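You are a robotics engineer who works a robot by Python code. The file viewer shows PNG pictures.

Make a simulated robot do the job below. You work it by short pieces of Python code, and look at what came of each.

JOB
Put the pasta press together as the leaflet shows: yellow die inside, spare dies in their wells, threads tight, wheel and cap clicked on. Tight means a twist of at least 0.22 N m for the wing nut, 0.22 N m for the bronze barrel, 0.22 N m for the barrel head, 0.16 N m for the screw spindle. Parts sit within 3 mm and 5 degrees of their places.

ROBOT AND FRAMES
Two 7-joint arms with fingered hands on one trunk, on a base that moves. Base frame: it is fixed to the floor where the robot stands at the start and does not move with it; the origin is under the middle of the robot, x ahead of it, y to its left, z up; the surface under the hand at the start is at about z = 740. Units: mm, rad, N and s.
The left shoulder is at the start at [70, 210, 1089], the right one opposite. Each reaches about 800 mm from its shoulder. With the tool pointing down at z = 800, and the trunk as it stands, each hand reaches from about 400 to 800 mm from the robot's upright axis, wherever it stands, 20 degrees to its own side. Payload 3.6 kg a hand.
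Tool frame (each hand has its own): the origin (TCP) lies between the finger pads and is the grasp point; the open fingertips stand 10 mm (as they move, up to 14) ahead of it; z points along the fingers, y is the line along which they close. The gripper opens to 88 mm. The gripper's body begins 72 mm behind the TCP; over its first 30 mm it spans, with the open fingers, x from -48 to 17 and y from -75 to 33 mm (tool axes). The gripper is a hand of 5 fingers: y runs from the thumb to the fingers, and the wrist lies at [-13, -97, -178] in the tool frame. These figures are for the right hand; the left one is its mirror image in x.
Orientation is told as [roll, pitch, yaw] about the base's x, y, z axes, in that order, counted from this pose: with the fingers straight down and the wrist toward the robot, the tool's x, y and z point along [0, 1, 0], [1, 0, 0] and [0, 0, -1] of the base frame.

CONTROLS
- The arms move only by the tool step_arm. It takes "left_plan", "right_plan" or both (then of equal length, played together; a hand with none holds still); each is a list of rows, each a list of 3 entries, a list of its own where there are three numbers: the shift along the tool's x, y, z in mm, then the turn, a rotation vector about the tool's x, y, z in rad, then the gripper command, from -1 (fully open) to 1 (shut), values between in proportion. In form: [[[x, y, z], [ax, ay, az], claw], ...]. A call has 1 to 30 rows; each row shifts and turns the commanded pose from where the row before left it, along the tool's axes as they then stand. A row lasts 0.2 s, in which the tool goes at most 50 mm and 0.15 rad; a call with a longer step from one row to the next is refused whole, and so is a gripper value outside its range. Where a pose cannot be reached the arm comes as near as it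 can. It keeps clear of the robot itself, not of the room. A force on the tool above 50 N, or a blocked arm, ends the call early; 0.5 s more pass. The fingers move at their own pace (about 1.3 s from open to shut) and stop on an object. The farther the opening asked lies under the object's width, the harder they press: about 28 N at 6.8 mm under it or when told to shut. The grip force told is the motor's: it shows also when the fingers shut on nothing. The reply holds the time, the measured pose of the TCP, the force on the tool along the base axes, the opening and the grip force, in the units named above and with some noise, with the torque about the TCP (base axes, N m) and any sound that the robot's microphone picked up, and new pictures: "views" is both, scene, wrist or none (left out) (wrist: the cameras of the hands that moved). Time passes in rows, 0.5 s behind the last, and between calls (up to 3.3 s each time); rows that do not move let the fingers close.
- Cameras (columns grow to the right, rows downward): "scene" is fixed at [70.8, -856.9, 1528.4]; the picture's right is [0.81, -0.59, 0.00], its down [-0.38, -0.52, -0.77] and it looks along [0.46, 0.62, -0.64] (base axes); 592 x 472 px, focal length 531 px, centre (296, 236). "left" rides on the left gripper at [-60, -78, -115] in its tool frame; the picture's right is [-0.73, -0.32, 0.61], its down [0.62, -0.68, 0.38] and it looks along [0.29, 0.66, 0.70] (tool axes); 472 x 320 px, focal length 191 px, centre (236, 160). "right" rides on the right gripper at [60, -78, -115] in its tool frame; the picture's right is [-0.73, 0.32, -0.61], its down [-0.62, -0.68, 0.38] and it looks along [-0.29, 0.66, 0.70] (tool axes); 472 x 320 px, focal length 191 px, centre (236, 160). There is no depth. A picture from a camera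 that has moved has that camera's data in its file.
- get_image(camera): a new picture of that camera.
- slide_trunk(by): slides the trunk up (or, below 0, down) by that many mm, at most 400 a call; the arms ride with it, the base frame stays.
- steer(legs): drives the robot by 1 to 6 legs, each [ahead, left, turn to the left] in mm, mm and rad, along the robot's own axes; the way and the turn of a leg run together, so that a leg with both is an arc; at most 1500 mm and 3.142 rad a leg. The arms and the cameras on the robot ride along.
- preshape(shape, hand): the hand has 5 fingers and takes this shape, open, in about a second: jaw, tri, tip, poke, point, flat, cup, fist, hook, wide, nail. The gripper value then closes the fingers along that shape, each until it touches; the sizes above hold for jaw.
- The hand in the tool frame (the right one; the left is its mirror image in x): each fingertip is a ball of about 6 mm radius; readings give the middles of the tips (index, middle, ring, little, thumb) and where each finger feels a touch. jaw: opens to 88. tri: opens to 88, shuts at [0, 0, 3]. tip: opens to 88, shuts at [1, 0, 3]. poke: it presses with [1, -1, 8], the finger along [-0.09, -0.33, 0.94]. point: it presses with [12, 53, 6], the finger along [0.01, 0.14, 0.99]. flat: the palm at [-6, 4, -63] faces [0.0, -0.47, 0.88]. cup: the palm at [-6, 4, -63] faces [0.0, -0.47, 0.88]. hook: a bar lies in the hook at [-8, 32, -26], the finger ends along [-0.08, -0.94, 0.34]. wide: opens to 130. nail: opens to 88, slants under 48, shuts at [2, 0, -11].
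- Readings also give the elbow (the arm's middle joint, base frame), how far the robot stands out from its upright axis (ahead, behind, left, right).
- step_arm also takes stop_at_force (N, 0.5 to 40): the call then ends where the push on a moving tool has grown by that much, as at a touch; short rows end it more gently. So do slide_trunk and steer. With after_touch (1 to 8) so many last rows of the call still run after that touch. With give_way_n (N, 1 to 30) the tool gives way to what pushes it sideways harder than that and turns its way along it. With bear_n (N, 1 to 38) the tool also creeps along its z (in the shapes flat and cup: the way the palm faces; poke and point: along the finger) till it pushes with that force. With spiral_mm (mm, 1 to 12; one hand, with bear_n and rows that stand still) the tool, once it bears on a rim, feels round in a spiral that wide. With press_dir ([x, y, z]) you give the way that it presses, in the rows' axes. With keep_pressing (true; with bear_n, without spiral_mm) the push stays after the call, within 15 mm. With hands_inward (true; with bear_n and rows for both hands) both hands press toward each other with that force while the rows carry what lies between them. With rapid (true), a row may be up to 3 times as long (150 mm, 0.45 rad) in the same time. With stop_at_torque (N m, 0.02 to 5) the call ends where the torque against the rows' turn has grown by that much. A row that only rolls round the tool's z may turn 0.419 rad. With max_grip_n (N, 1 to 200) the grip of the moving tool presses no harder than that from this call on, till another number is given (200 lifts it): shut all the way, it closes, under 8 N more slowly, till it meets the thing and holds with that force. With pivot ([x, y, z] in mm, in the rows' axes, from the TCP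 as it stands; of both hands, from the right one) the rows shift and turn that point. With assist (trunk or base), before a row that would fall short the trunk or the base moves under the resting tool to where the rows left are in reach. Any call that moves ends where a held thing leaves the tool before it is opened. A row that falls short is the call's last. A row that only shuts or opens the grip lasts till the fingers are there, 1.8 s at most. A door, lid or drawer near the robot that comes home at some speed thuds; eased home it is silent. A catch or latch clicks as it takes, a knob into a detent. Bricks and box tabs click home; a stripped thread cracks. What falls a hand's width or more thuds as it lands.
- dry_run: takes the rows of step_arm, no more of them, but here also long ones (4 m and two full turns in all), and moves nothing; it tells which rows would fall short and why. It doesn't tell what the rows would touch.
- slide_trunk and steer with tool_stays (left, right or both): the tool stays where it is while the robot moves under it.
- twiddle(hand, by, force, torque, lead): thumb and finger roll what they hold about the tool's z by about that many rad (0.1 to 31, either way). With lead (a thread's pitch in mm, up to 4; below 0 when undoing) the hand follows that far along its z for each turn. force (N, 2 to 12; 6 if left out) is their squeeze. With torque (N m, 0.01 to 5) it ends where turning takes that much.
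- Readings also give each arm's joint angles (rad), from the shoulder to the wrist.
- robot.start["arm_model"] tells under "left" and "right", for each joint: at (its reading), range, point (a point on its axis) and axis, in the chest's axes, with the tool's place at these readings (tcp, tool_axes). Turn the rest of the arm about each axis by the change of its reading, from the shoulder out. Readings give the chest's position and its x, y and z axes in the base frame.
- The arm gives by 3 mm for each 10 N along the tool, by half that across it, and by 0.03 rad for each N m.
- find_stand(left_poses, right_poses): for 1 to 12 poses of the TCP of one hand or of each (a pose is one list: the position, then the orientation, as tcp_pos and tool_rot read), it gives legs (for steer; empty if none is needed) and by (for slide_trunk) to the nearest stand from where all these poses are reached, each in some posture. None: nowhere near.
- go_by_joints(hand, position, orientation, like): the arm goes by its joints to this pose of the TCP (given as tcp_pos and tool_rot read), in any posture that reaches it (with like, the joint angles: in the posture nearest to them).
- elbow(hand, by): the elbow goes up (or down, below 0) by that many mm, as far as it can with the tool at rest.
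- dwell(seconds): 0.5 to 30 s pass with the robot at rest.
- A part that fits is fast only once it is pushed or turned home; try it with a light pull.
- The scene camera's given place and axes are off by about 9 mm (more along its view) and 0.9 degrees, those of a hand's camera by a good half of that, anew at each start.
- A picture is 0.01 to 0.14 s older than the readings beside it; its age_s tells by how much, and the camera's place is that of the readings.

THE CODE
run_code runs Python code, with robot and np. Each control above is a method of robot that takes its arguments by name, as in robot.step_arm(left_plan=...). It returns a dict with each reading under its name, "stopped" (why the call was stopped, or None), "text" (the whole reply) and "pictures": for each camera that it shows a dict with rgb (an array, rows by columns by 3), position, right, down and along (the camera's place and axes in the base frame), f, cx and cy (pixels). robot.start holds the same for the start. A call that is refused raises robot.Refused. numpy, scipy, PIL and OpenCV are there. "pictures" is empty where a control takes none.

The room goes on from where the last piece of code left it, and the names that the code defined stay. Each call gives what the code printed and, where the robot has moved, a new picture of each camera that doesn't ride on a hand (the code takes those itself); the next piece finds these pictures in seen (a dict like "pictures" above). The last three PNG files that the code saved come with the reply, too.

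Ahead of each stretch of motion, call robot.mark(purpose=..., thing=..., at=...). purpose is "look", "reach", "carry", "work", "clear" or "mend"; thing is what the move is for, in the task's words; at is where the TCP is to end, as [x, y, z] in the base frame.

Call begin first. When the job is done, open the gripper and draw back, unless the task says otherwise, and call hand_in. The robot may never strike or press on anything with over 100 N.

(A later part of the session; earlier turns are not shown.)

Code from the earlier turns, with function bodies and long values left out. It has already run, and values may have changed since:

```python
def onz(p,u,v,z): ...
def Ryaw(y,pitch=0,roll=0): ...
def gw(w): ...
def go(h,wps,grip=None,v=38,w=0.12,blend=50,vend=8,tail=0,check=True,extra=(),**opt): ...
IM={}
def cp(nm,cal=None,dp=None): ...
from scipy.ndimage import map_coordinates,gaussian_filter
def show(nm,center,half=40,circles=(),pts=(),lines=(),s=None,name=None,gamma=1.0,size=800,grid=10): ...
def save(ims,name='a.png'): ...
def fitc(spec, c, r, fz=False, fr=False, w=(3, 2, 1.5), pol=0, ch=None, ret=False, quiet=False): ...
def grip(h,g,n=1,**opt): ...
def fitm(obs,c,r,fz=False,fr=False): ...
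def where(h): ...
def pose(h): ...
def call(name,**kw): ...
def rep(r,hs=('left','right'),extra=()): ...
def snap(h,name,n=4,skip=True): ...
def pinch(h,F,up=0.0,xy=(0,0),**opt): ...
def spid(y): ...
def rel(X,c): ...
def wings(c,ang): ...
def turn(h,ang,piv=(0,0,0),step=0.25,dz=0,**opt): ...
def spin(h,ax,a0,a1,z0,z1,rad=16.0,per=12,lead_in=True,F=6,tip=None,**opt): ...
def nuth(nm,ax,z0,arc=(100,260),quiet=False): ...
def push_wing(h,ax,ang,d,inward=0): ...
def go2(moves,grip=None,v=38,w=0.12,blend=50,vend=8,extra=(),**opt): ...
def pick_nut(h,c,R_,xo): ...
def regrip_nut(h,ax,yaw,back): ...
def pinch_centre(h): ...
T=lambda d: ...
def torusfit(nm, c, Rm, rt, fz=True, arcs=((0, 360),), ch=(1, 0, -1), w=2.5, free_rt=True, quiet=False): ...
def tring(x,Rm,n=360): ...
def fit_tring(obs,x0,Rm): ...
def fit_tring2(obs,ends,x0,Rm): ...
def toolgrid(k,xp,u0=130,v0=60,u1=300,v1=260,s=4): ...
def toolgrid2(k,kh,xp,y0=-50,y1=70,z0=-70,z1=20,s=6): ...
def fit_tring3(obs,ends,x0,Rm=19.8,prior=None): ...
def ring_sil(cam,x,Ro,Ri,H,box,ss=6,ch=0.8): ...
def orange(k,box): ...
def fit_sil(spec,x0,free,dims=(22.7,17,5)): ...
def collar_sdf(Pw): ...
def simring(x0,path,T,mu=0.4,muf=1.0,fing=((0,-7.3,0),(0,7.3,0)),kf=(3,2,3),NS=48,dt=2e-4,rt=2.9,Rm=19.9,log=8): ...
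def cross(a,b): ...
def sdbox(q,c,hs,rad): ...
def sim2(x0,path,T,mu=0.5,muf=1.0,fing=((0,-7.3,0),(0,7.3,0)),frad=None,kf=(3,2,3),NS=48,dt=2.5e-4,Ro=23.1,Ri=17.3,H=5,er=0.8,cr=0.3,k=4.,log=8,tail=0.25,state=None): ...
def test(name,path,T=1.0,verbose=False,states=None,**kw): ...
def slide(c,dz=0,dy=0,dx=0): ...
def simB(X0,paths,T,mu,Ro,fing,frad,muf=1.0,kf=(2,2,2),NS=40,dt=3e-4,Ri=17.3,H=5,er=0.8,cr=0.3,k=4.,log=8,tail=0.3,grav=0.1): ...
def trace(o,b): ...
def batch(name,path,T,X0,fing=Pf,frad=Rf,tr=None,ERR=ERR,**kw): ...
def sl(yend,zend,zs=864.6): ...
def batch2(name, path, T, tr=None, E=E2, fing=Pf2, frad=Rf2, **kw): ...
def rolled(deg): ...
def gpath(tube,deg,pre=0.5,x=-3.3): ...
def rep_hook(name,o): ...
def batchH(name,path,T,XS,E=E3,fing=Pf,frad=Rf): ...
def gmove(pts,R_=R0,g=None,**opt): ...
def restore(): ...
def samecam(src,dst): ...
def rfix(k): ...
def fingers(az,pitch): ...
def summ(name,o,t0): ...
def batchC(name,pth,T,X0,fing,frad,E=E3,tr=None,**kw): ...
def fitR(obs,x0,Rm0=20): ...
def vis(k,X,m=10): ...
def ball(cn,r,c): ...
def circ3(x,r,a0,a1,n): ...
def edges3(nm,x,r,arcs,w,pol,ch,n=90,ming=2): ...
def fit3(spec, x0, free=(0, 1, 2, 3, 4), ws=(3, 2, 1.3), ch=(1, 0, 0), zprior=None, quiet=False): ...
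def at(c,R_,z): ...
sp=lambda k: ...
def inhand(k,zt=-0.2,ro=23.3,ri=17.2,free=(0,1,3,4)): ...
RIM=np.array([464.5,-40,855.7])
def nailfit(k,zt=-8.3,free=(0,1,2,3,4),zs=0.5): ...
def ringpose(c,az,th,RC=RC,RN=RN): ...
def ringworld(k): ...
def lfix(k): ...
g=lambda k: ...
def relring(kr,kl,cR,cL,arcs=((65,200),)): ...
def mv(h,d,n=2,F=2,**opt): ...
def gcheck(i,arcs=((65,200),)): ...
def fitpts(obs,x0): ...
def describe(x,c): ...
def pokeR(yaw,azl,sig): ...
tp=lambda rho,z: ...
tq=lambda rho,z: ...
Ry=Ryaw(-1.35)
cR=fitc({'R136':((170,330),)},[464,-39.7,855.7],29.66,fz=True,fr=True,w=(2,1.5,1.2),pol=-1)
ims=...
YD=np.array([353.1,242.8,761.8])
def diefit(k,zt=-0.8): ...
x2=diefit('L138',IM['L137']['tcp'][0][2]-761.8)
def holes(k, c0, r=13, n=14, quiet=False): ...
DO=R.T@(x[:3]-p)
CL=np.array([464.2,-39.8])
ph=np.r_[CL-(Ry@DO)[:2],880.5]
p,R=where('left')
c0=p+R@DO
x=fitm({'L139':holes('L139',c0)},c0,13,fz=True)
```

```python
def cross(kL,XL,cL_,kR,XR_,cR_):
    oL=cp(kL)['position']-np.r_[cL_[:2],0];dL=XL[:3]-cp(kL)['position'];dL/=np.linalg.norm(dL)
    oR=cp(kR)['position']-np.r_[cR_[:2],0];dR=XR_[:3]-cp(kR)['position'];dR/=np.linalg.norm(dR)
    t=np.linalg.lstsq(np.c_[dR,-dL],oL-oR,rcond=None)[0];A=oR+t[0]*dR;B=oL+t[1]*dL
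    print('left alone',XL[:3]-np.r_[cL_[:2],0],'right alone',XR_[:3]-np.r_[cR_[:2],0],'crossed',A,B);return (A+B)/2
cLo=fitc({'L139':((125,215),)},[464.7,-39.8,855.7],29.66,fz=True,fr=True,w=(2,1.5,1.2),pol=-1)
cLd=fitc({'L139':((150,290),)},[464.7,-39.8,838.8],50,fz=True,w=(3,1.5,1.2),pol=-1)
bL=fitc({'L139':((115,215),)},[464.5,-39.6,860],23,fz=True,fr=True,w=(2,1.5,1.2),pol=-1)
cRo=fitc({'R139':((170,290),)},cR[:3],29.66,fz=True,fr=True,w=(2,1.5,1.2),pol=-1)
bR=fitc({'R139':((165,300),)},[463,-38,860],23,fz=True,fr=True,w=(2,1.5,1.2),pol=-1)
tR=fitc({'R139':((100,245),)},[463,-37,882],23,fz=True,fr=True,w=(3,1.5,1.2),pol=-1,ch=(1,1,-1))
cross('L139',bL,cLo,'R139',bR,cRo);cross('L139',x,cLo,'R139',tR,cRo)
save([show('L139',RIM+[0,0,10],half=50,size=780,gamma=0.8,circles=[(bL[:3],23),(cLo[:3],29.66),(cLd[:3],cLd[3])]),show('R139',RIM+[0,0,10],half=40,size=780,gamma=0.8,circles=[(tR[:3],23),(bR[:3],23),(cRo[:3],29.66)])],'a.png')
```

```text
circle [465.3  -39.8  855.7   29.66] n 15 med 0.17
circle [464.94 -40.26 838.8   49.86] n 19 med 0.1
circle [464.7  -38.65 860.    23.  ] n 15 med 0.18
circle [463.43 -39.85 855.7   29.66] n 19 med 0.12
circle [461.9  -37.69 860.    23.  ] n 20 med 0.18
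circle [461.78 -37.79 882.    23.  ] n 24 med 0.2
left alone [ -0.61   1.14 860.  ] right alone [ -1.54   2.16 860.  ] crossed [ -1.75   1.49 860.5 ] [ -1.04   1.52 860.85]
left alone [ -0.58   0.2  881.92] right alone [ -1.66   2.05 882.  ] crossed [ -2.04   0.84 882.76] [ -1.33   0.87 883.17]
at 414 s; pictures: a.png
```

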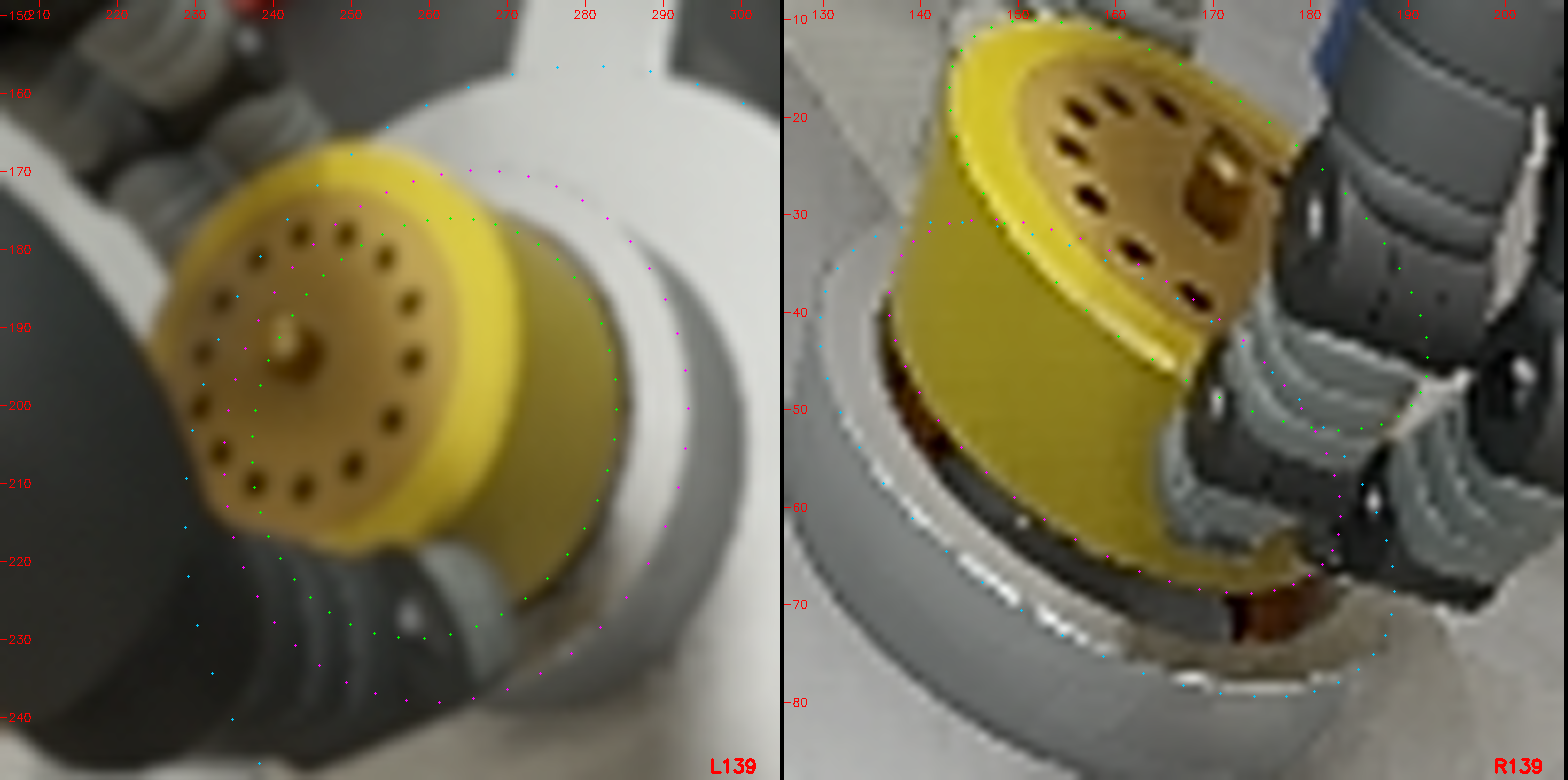

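```python
r=mv('left',[[1.2,-1.1,-1.5],[0,0,-3],[0,0,-3],[0,0,-3],[0,0,-2.8]],F=2.5,extra=('fingertips',))
snap('right','R140',4);rfix('R140');snap('left','L140',3);where('left')
tR=fitc({'R140':((100,245),)},[463.4,-39.8,869],23,fz=True,fr=True,w=(3,1.5,1.2),pol=-1,ch=(1,1,-1))
save([show('L140',RIM+[0,0,10],half=50,size=780,gamma=0.8),show('R140',RIM+[0,0,10],half=40,size=780,gamma=0.8,circles=[(tR[:3],23),(cRo[:3],29.66)])],'a.png')
```

```text
rows 5 t 415.1 stopped: stopped in row 5 (left hand): the force on the tool changed by as much as was asked; the commanded pose now lies on the row's line, as far along as the tool got
  left [467.3, -40.7, 873.6] [0.003, 0.001, -1.352] F [-0.7, -0.2, -1.3] T [0.0, 0.02, 0.01] w 38.0 gf 7.9
   left_fingertips : [[-6.6, 24.6, 3.0], [7.5, 23.7, 2.7], [21.0, -3.9, -54.5], [30.9, -5.0, -58.3], [0.1, -27.9, 2.7]]
   left_touch : [[-6.8, 21.2, 2.9], [5.6, 20.2, 3.5], None, None, [-1.3, -24.1, 3.1]]
   left joints allow a turn about the tool's z of : [1.745, -2.967]
  > left [467.43 -40.72 873.28] [    2.67     0.2  -1351.42]
circle [463.53 -40.07 869.    23.  ] n 9 med 0.26
at 415 s; pictures: scene, a.png
```

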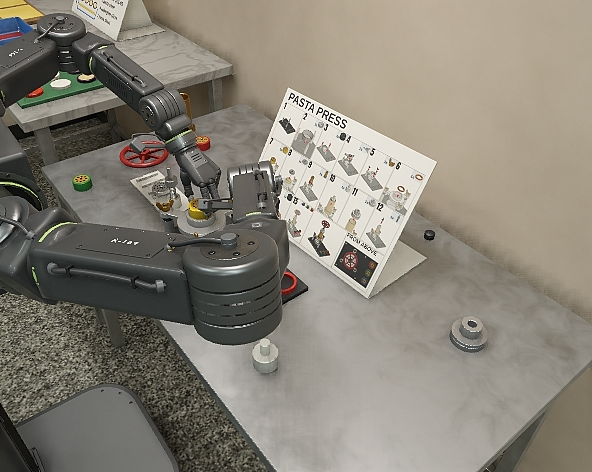

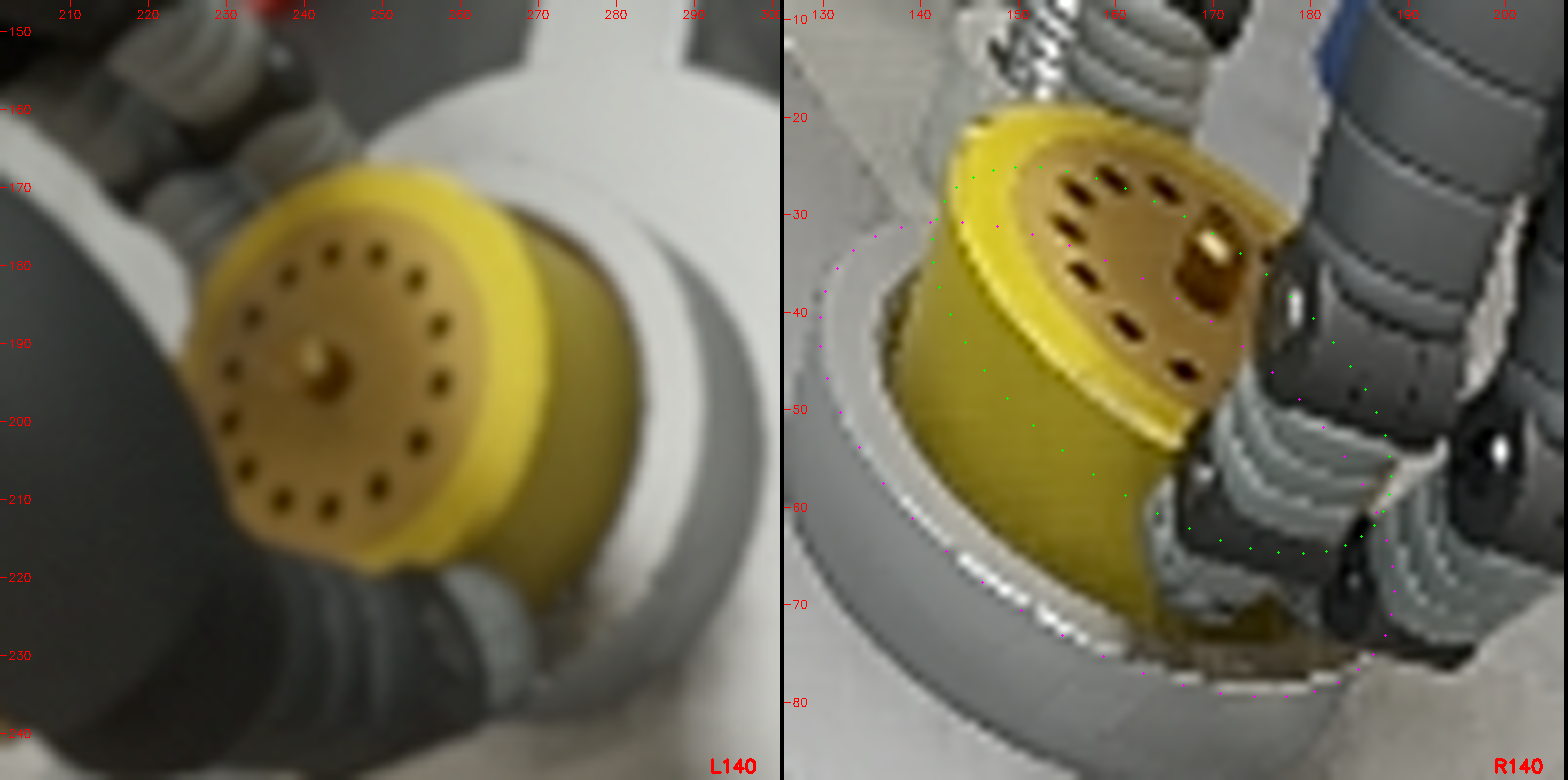

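```python
p,R=pose('left');c0=p+R@DO;x=fitm({'L140':holes('L140',c0)},c0,13,fz=True);print(R.T@(x[:3]-p))
cLo=fitc({'L140':((125,215),)},[465,-39.8,855.7],29.66,fz=True,fr=True,w=(2,1.5,1.2),pol=-1)
cLd=fitc({'L140':((150,290),)},[465,-39.8,838.8],49.86,fz=True,fr=True,w=(3,1.5,1.2),pol=-1)
tR=fitc({'R140':((100,245),)},[463.4,-39.8,875],23,fz=True,fr=True,w=(3,1.5,1.2),pol=-1,ch=(1,1,-1))
cross('L140',x,(cLo+cLd)/2,'R140',tR,cRo)
r=call('dwell',seconds=0.6);rep(r,['left'])
```

```text
circle [466.42 -40.06 874.57  13.03] [-0.1  0.  -0.1  0.1 -0.2  0.  -0.   0.   0.2 -0.   0.1 -0.1  0.  -0.1]
[-0.84 -0.86 -1.3 ]
circle [465.47 -39.75 855.7   29.66] n 15 med 0.21
circle [465.05 -40.3  838.8   49.86] n 20 med 0.12
circle [463.65 -38.9  875.    23.  ] n 24 med 0.17
left alone [  1.16  -0.03 874.57] right alone [  0.22   0.95 875.  ] crossed [  0.06   0.48 875.31] [  0.54   0.51 875.59]
t 415.7 stopped: None
  left [467.4, -40.7, 873.7] [0.001, 0.001, -1.352] F [-0.3, 0.1, -1.1] T [-0.03, -0.02, 0.03] w 38.0 gf 7.6
   left_mean force : [0.09, -0.12, -1.1]
   left_touch : [[-7.5, 19.7, 3.2], [5.3, 19.4, 2.6], None, None, [-0.6, -24.0, 3.1]]
at 416 s; pictures: scene
```

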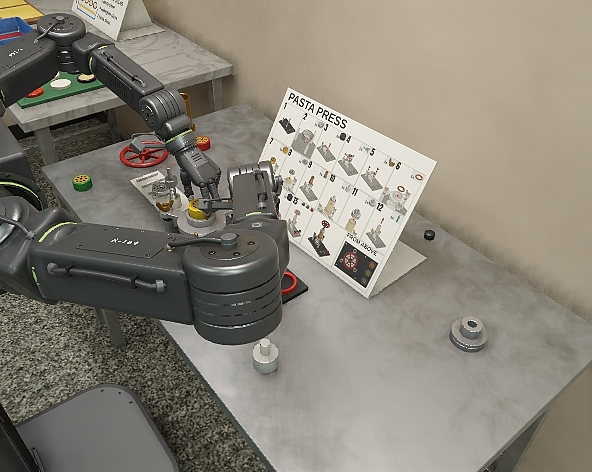

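```python
r=mv('left',[[-0.2,-0.3,-1.4],[0,0,-1.5],[0,0,-1.5],[0,0,-1.4]],F=4,extra=('fingertips',))
snap('right','R141',4);rfix('R141');snap('left','L141',3);p,R=where('left')
tR=fitc({'R141':((100,245),)},[463.4,-39.8,p[2]+2],23,fz=True,fr=True,w=(3,1.5,1.2),pol=-1,ch=(1,1,-1))
save([show('L141',RIM+[0,0,10],half=50,size=780,gamma=0.8),show('R141',RIM+[0,0,10],half=40,size=780,gamma=0.8,circles=[(tR[:3],23),(cRo[:3],29.66)])],'a.png')
```

```text
rows 4 t 417.1 stopped: None
  left [465.9, -39.9, 868.2] [0.001, 0.001, -1.352] F [-0.1, -0.5, -1.4] T [0.02, 0.01, 0.01] w 38.0 gf 7.6
   left_fingertips : [[-6.6, 24.6, 3.0], [7.5, 23.7, 2.7], [21.0, -3.9, -54.5], [30.9, -5.0, -58.3], [-1.3, -28.4, 3.2]]
   left_touch : [[-6.5, 20.1, 3.0], [5.9, 19.5, 2.9], None, None, [-0.7, -24.5, 3.1]]
   left joints allow a turn about the tool's z of : [1.745, -3.142]
  > left [466.95 -40.61 867.79] [    1.88    -0.08 -1351.29]
circle [462.48 -38.77 869.79  23.  ] n 24 med 0.1
at 417 s; pictures: scene, a.png
```

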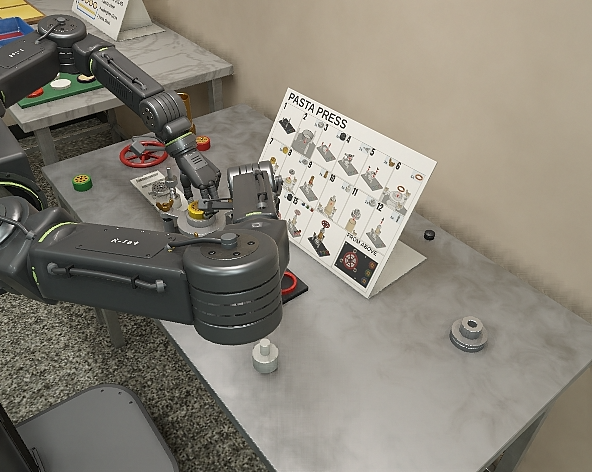

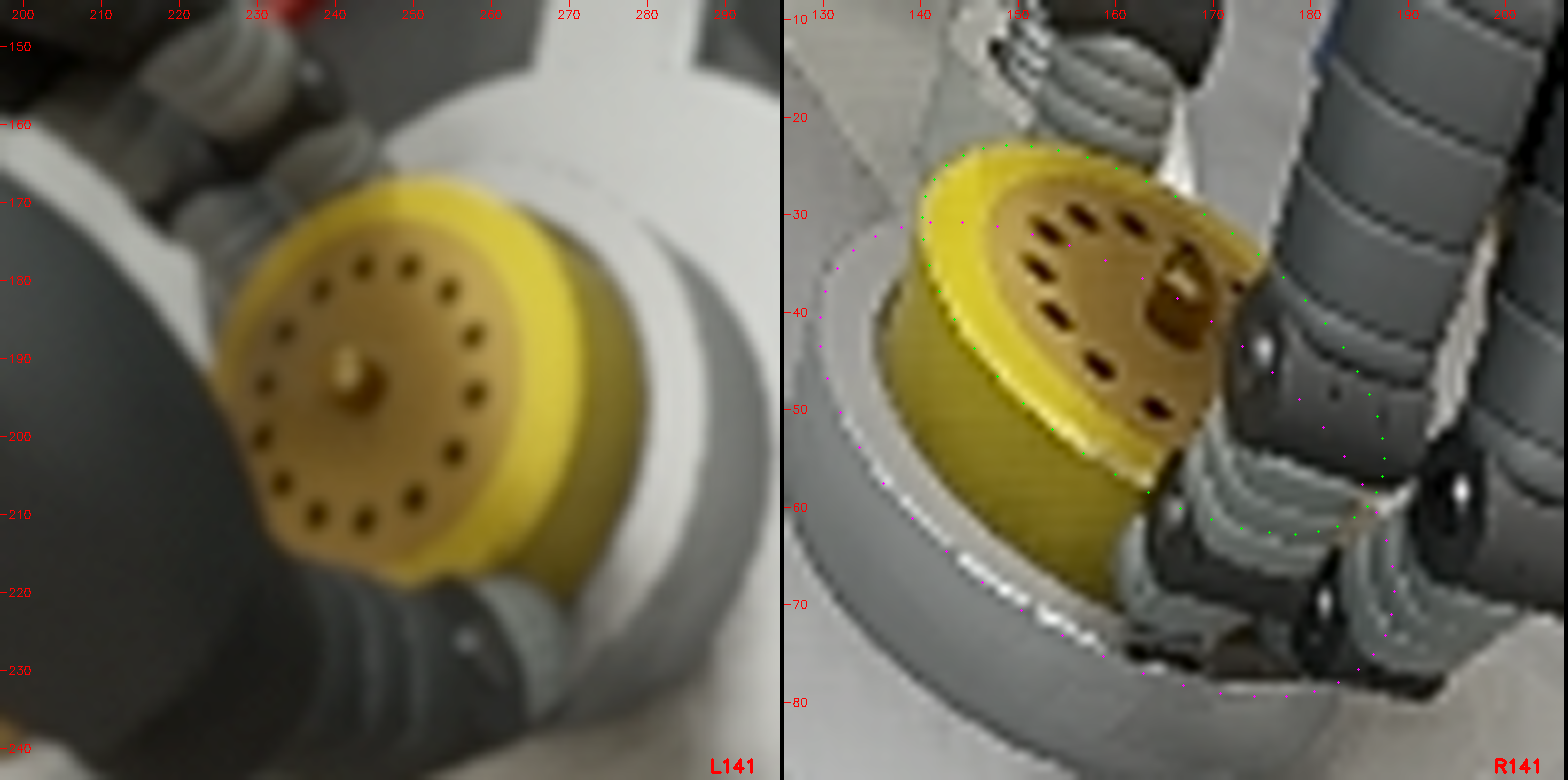

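```python
r=mv('left',[0,0,-1.2],n=1,F=2.5)
robot.mark(purpose='clear',thing='yellow die',at=[466,-40,895])
r=grip('left',gw(58))
snap('right','R142',4);rfix('R142')
tR=fitc({'R142':((100,245),)},[463.4,-39.8,865.5],23,fz=True,fr=True,w=(3,1.5,1.2),pol=-1,ch=(1,1,-1))
save([show('R142',RIM+[0,0,10],half=40,size=700,gamma=0.8,circles=[(tR[:3],23),(cRo[:3],29.66)])],'a.png')
SV=np.array([488.8,221.3,763]);ks=[(round(vis(k,SV)[1]),k) for k in IM if vis(k,SV,25)[0] and vis(k,SV)[1]<260];print(sorted(ks))
save([show(k,SV-[0,0,3],half=42,size=520,gamma=0.8,circles=[(SV,23),(SV-[0,0,7.5],23)]) for k in('L79','L80','L93')],'b.png')
```

```text
rows 1 t 418.6 stopped: stopped in row 1 (left hand): the force on the tool changed by as much as was asked; the commanded pose now lies on the row's line, as far along as the tool got
  left [467.1, -40.8, 866.0] [0.001, 0.001, -1.352] F [0.7, -1.1, 0.1] T [-0.06, -0.01, -0.02] w 32.5 gf 7.7
   left_touch : [[-6.4, 20.4, 2.9], [2.6, 20.6, 8.7], None, None, [0.3, -23.9, 3.1]]
   left joints allow a turn about the tool's z of : [1.745, -3.142]
rows 1 t 420.1 stopped: None
  left [466.8, -40.6, 866.0] [0.001, 0.001, -1.352] F [-0.4, -0.9, 1.5] T [-0.03, -0.02, 0.02] w 58.4 gf 0.1
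   left_mean force : [0.49, -0.06, 0.25]
   left joints allow a turn about the tool's z of : [1.745, -3.142]
circle [462.36 -38.04 865.5   23.  ] n 24 med 0.1
[(119, 'L91'), (128, 'L90'), (134, 'L93'), (158, 'L92'), (194, 'L80'), (210, 'L81'), (211, 'L79'), (219, 'L137'), (231, 'L138'), (236, 'L136')]
at 420 s; pictures: scene, a.png, b.png
```

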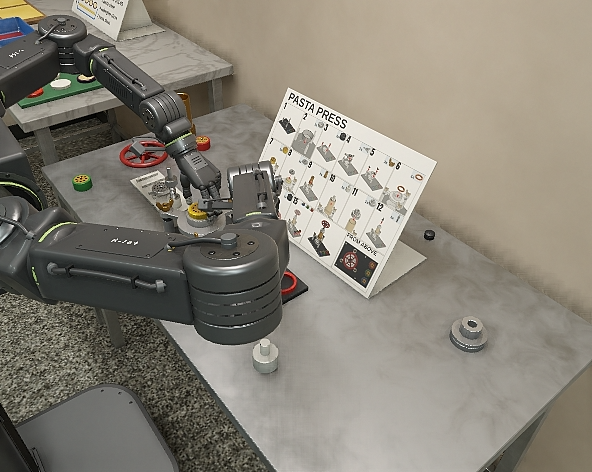

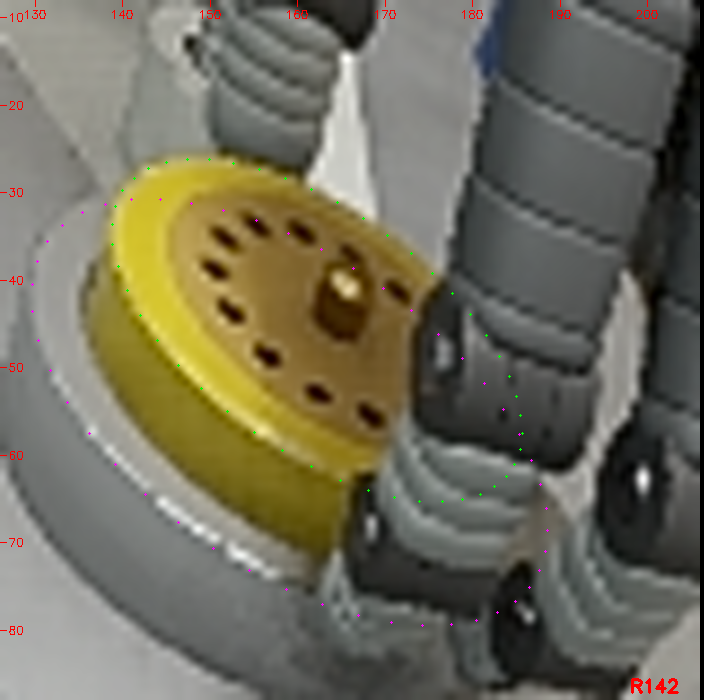

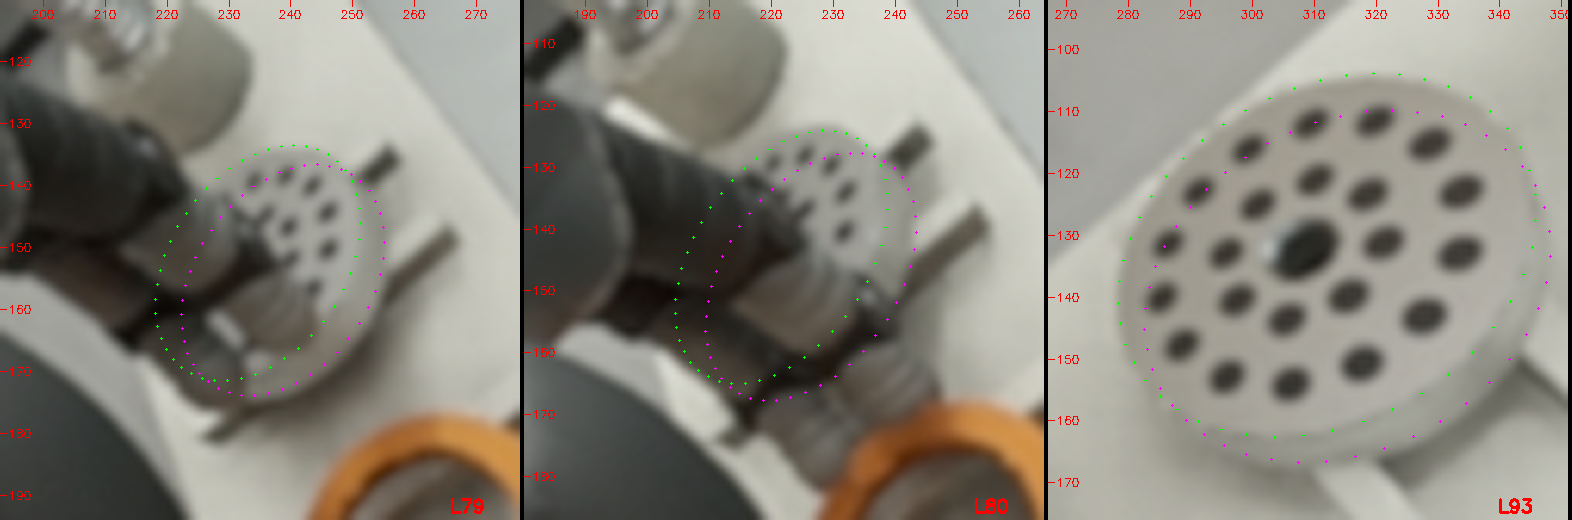

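```python
p,R=pose('left');R0=Ryaw(0)
robot.mark(purpose='reach',thing='sieve plate',at=[488.8,221.3,762.5])
r=go('left',[(p+[0,0,32],R),((486,222,897),R0),((488.8,221.3,781),R0)],grip=(gw(56),0.8),blend=[18,35],vend=5,extra=('fingertips',))
snap('left','L143',5);snap('right','R143',5);rfix('R143');p,R=where('left')
save([show('L143',SV,half=50,size=780,gamma=0.9,circles=[(SV,23),(SV-[0,0,7.5],23)]),show('R143',RIM+[0,0,10],half=40,size=780,gamma=0.8,circles=[(tR[:3],23),(cRo[:3],29.66)])],'a.png')
```

```text
rows 18 t 424.7 stopped: None
  left [487.6, 220.8, 781.8] [0.0, 0.004, 0.005] F [0.1, -0.2, 0.2] T [0.03, -0.02, 0.01] w 56.1 gf 0.0
   left_fingertips : [[-7.9, 34.5, 3.9], [7.8, 34.1, 3.8], [20.9, -7.1, -46.4], [31.0, -6.0, -52.0], [0.5, -33.5, 2.3]]
   left joints allow a turn about the tool's z of : [0.698, -1.745]
  > left [487.   221.2  781.65] [-0.44  3.12  3.49]
at 425 s; pictures: scene, a.png
```

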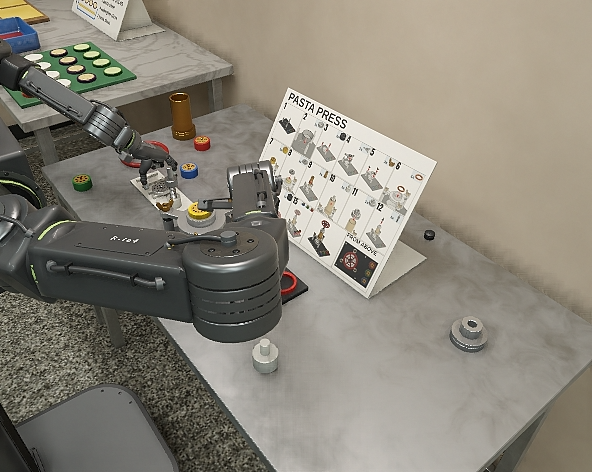

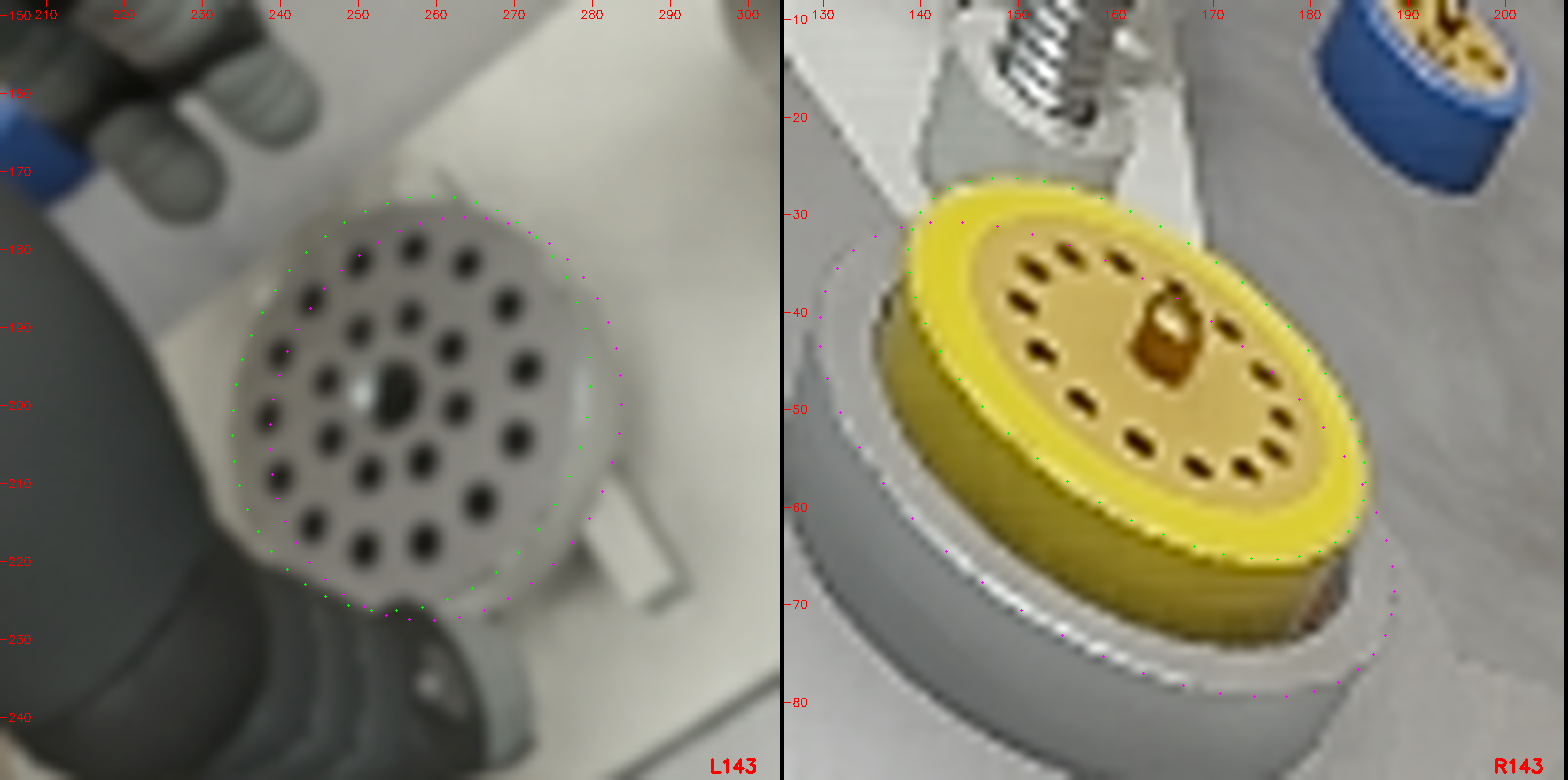

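```python
obs={}
for k in('L143','L93','L91','L92'):
    obs[k]=holes(k,SV,r=17);x=fitm({k:obs[k]},SV,17,fz=True);print(k,len(obs[k]))
xs=fitm(obs,SV,17)
for uv in((292,222.5),(287,226),(282,208),(279,216)):print(uv,onz(cp('L143'),*uv,755.5),onz(cp('L143'),*uv,752))
yh=fitm({'R143':holes('R143',np.array([463,-39,865.5]))},[463,-39,865.5],13.07,fz=True)
```

```text
circle [489.13 222.17 763.    16.88] [ 0.   0.   0.1 -0.   0.  -0.1  0.1 -0.  -0.1  0.  -0.   0.2 -0.1  0. ]
L143 14
circle [489.03 221.55 763.    17.  ] [-0.   0.1  0.1 -0.  -0.  -0.1 -0.  -0.2 -0.   0.2  0.  -0.   0.   0. ]
L93 14
circle [488.66 221.61 763.    16.87] [-0.2 -0.1 -0.   0.1 -1.2  0.2  0.5 -2.1  0.1  0.9 -2.9  0.2  0.8 -2.5  0.1  0.4 -1.7 -0.3  0.  -0.8]
L91 20
circle [488.59 221.11 763.    17.04] [ 0.  -0.  -0.   0.   0.   0.  -0.1  0.  -0.  -0.   0.  -0.   0.1 -0. ]
L92 14
circle [488.31 221.54 763.92  16.81] [-0.  -0.2  0.2 -0.3  0.3 -0.4  0.5 -0.3  0.4 -0.2  0.4  0.1  0.3  0.2 -0.   0.1  0.2 -0.1 -0.2 -0.  -0.2 -0.1 -0.2  0.2 -0.2 -0.1 -0.2 -0.1 -0.1 -0.  -0.   0.1 -1.1  0.2  0.7 -2.   0.2  1.  -2.7
  0.3  1.  -2.4  0.2  0.6 -1.5 -0.2  0.2 -0.6 -0.2  0.  -0.6  0.3 -0.9  0.4  0.4 -0.9  0.5 -0.8  0.3 -0.6  0.  -0.4]
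(292, 222.5) [457.74 205.16 755.5 ] [458.9  206.14 752.  ]
(287, 226) [457.52 209.97 755.5 ] [458.67 211.06 752.  ]
(282, 208) [471.47 206.51 755.5 ] [472.96 207.52 752.  ]
(279, 216) [467.37 211.92 755.5 ] [468.76 213.06 752.  ]
circle [462.82 -37.01 865.5   13.1 ] [-0.1  0.1  0.6 -0.1 -0.2 -0.  -0.1  0.   0.   0.  -0.1 -0.1  0.2]
at 425 s; pictures: none, as the robot has not moved
```

```python
SV=np.array([488.7,221.9,763.7])
ims=[]
for k,h in(('L93',62),('L92',52)):
    ln=[([457.6,y,755.5],[519.7,y,755.5]) for y in(205.3,210.4,232.9,238)]
    ims.append(show(k,SV-[8,0,3],half=h,size=780,gamma=1.3,lines=ln))
save(ims,'a.png')
```

```text
at 425 s; pictures: a.png
```

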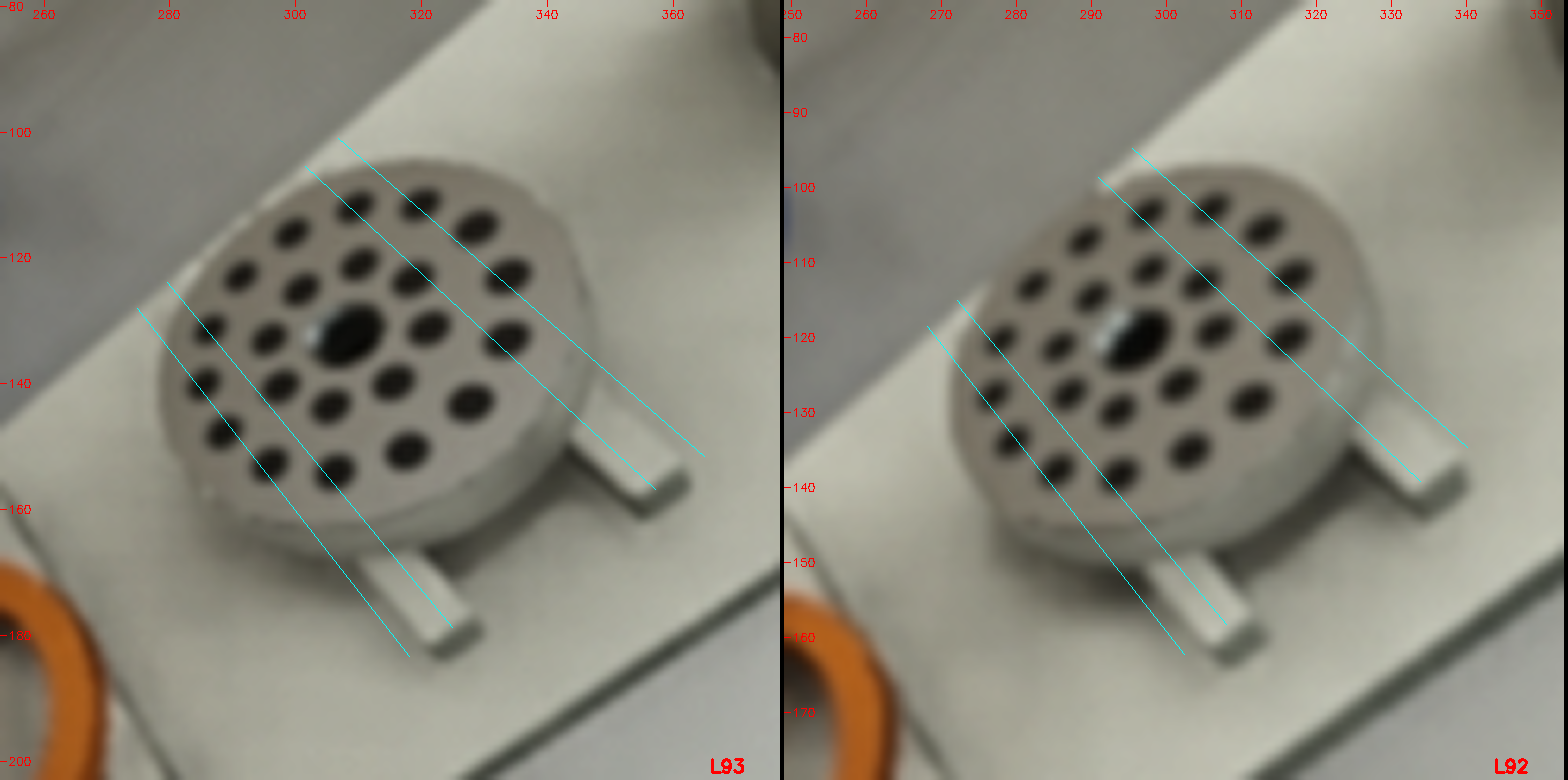

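```python
print(T({'L93':(353.5,157.7),'L92':(333,140.3),'L143':(286.5,225.5)}))
print(T({'L93':(361.5,152.7),'L92':(339.3,136.5),'L143':(291.5,222)}))
for k,uvs in(('L93',[(321,181.7),(328.3,176.7),(353.5,157.7),(361.5,152.7),(355.3,161.7),(363,156.5)]),):
    for uv in uvs:print(uv,[onz(cp(k),*uv,z).round(1) for z in(755.5,754,746)])
save([show('L143',(280,215),half=22,size=660,gamma=1.3),show('L79',SV-[0,0,5],half=40,size=780,gamma=1.0,lines=[([457.6,y,755.5],[519.7,y,755.5]) for y in(207.5,212.5,230.5,235.5)])],'a.png')
```

```text
(array([459.46, 211.25, 752.  ]), [array([1.1, 0.1]), array([-0.6,  0.2]), array([-0.2, -0.3])])
(array([459.4 , 206.2 , 751.74]), [array([0.7, 0.3]), array([-0.8, -0.2]), array([0.2, 0. ])])
(321, 181.7) [array([457.3, 235.9, 755.5]), array([458., 236., 754.]), array([461.4, 236.3, 746. ])]
(328.3, 176.7) [array([457.4, 230.5, 755.5]), array([458. , 230.5, 754. ]), array([461.5, 230.5, 746. ])]
(353.5, 157.7) [array([458.4, 212.2, 755.5]), array([459., 212., 754.]), array([462.6, 210.7, 746. ])]
(361.5, 152.7) [array([458.1, 207.1, 755.5]), array([458.8, 206.8, 754. ]), array([462.3, 205.3, 746. ])]
(355.3, 161.7) [array([455.7, 213.1, 755.5]), array([456.3, 212.9, 754. ]), array([459.7, 211.7, 746. ])]
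(363, 156.5) [array([455.7, 208.1, 755.5]), array([456.3, 207.8, 754. ]), array([459.7, 206.3, 746. ])]
at 425 s; pictures: a.png
```

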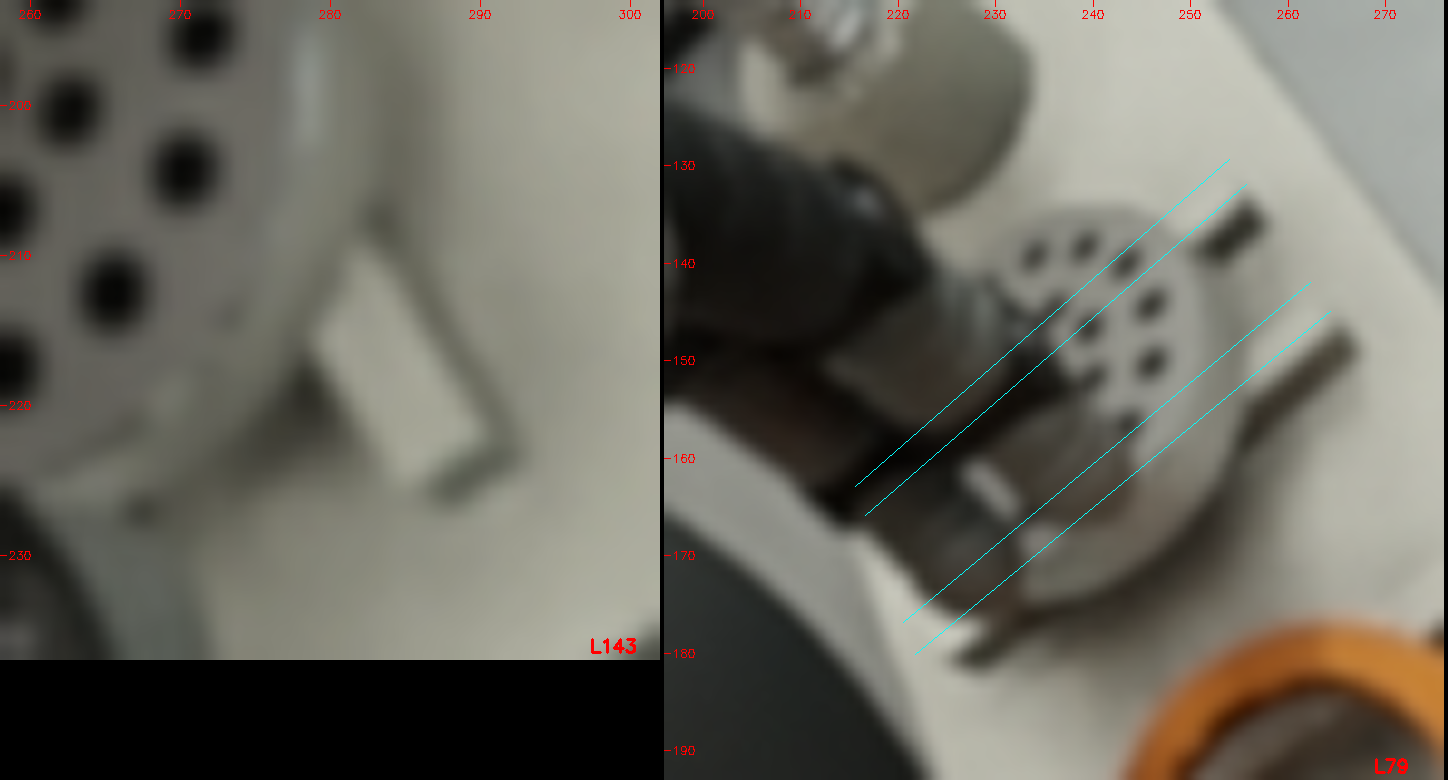

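```python
SV=np.array([488.8,222.0,763.3])
r=go('left',[(np.r_[SV[0]+0.5,SV[1],763],R0)],v=15,vend=5,check=False)
r=pinch('left',8)
snap('left','L144',3)
robot.mark(purpose='carry',thing='sieve plate',at=[464.2,-39.8,876])
t=r.get('left_touch')
if t and all(t[i] is not None and t[i][2]<6 for i in(0,1,4)):
    p,R=pose('left');r=go('left',[(p+[0,0,18],R)],v=14,vend=12,check=False,extra=('fingertips',))
snap('left','L145',4);p,R=where('left')
for k in('L144','L145'):
    p,R=IM[k]['tcp'];c0=p+R@np.array([0,0,-0.4]);Hh=holes(k,c0,r=17);x=fitm({k:Hh},c0,17,fz=True);print(len(Hh),R.T@(x[:3]-p))
SO=R.T@(x[:3]-p)
save([show('L144',IM['L144']['tcp'][0],half=45,size=700,gamma=0.9),show('L145',x[:3],half=45,size=700,gamma=0.9,circles=[(x[:3],22.5),(x[:3]-[0,0,11],22.5)])],'a.png')
```

```text
rows 2 t 425.7 stopped: None
  left [489.3, 221.9, 762.2] [0.0, 0.004, 0.005] F [0.2, 0.0, 1.0] T [-0.02, -0.04, 0.0] w 56.1 gf 0.1
   left joints allow a turn about the tool's z of : [0.524, -1.745]
rows 1 t 428.2 stopped: None
  left [489.6, 222.1, 762.1] [0.0, 0.004, 0.003] F [1.4, 0.2, 0.6] T [-0.03, -0.04, -0.03] w 42.5 gf 8.1
   left_mean force : [0.65, -0.1, 0.14]
   left_fingertips : [[-8.2, 33.0, 2.9], [7.2, 32.3, 2.7], [21.1, -6.2, -50.4], [30.0, -7.1, -55.6], [0.6, -19.8, 2.1]]
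   left_touch : [[-7.0, 29.3, 3.8], [6.8, 27.9, 3.4], None, None, [-0.6, -16.3, 1.4]]
   left joints allow a turn about the tool's z of : [0.524, -1.745]
rows 2 t 429.1 stopped: None
  left [491.0, 222.0, 779.3] [0.0, 0.004, 0.003] F [0.7, -0.1, -0.5] T [0.03, 0.04, 0.01] w 42.2 gf 8.2
   left_fingertips : [[-8.3, 32.4, 4.6], [7.2, 32.3, 2.7], [21.7, -4.7, -53.8], [29.6, -5.8, -58.9], [0.6, -19.8, 2.1]]
   left_touch : [[-6.9, 28.1, 4.5], [5.8, 28.3, 3.5], None, None, [-1.0, -15.9, 2.0]]
   left joints allow a turn about the tool's z of : [0.524, -1.92]
  > left [489.53 221.98 780.28] [0.24 3.25 2.31]
circle [488.54 222.07 762.89  16.64] [ 0.1 -0.9  1.   0.5 -0.6 -2.1  0.  -0.1  2.9]
9 [-0.12 -0.43 -0.4 ]
circle [489.4  222.41 780.68  16.53] [-4.1  0.3 -0.3  0.1  1.1 -2.2 -1.7 -0.1  0.6 -0.1 -0.3  2.6]
12 [ 0.43 -0.14 -0.4 ]
at 429 s; pictures: scene, a.png
```

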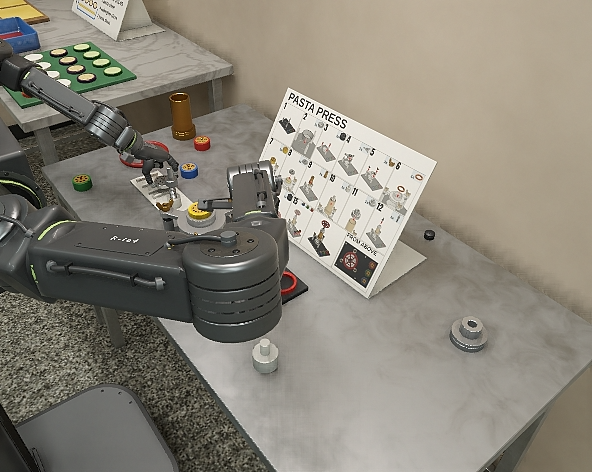

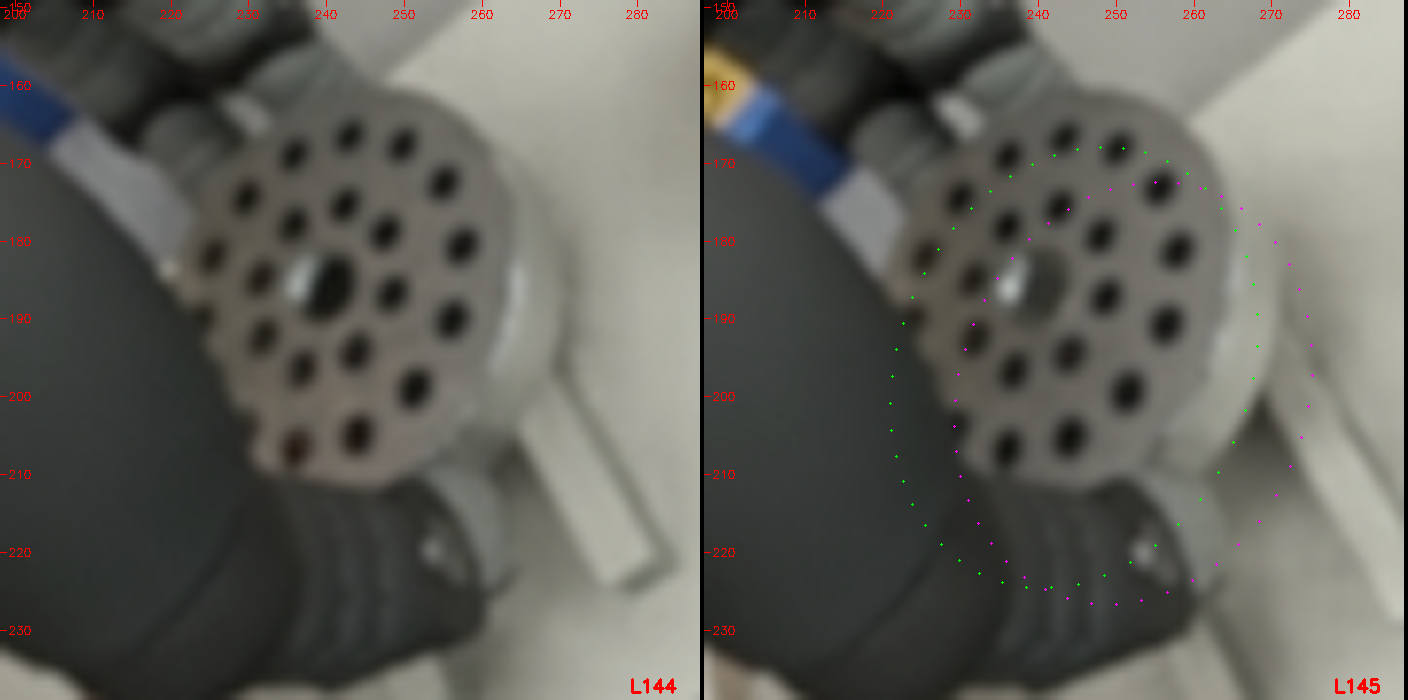

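```python
for k in('L144','L145'):
    p,R=IM[k]['tcp'];c0=p+R@np.array([0,6.8,-0.6]);Hh=holes(k,c0,r=17);x=fitm({k:Hh},c0,17,fz=True);print(len(Hh),R.T@(x[:3]-p))
SO=R.T@(x[:3]-p)
CL=np.array([464.9,-40.0]);ph=np.r_[CL-(R0@SO)[:2],886]
p,R=pose('left')
r=go('left',[(np.array([484,222,903]),R0),(ph+[1,14,17],R0),(ph,R0)],blend=[32,14],vend=5,extra=('fingertips',))
snap('left','L146',5);snap('right','R146',5);rfix('R146');p,R=where('left')
c0=p+R@SO;x=fitm({'L146':holes('L146',c0,r=17)},c0,17,fz=True);print(R.T@(x[:3]-p))
save([show('L146',RIM+[0,0,20],half=50,size=780,gamma=0.8,circles=[(x[:3],22.5),(x[:3]-[0,0,11],22.5),([*CL,855.7],29.66),([*CL,865.5],23)]),show('R146',RIM+[0,0,20],half=40,size=780,gamma=0.8,circles=[(x[:3],22.5),(x[:3]-[0,0,11],22.5),(cR[:3],29.66)])],'a.png')
```

```text
circle [497.21 221.92 763.07  16.93] [ 0.1 -0.   0.  -0.2  0.2 -0.  -0.  -0.1 -0.  -0.   0.  -0.3  0.1  0.3]
14 [-0.29  8.23 -0.6 ]
circle [497.49 221.59 780.86  16.95] [ 0.2  0.1  0.2 -0.1  0.1 -0.2 -0.2 -0.6 -0.2 -0.2 -0.1  0.2  0.1  0.3]
14 [-0.42  7.95 -0.6 ]
rows 14 t 433.1 stopped: None
  left [457.4, -38.7, 887.3] [0.001, -0.003, -0.002] F [0.1, -0.5, -1.1] T [0.01, 0.01, -0.01] w 41.5 gf 8.8
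   left_fingertips : [[-7.4, 32.2, 3.8], [8.0, 32.6, 3.7], [21.1, -3.0, -55.2], [31.3, -5.3, -59.8], [0.6, -19.8, 2.1]]
   left_touch : [[-7.5, 28.4, 4.4], [5.6, 27.8, 4.3], None, None, [-1.2, -15.6, 2.5]]
   left joints allow a turn about the tool's z of : [1.047, -1.745]
  > left [457.08 -39.5  886.76] [-0.59 -3.03 -2.01]
circle [464.99 -39.84 887.39  16.9 ] [ 0.1  0.1  0.  -0.1  0.1  0.  -0.1 -0.5 -0.1 -0.2 -0.1  0.4 -0.   0.1]
[-0.32  7.91 -0.6 ]
at 433 s; pictures: scene, a.png
```

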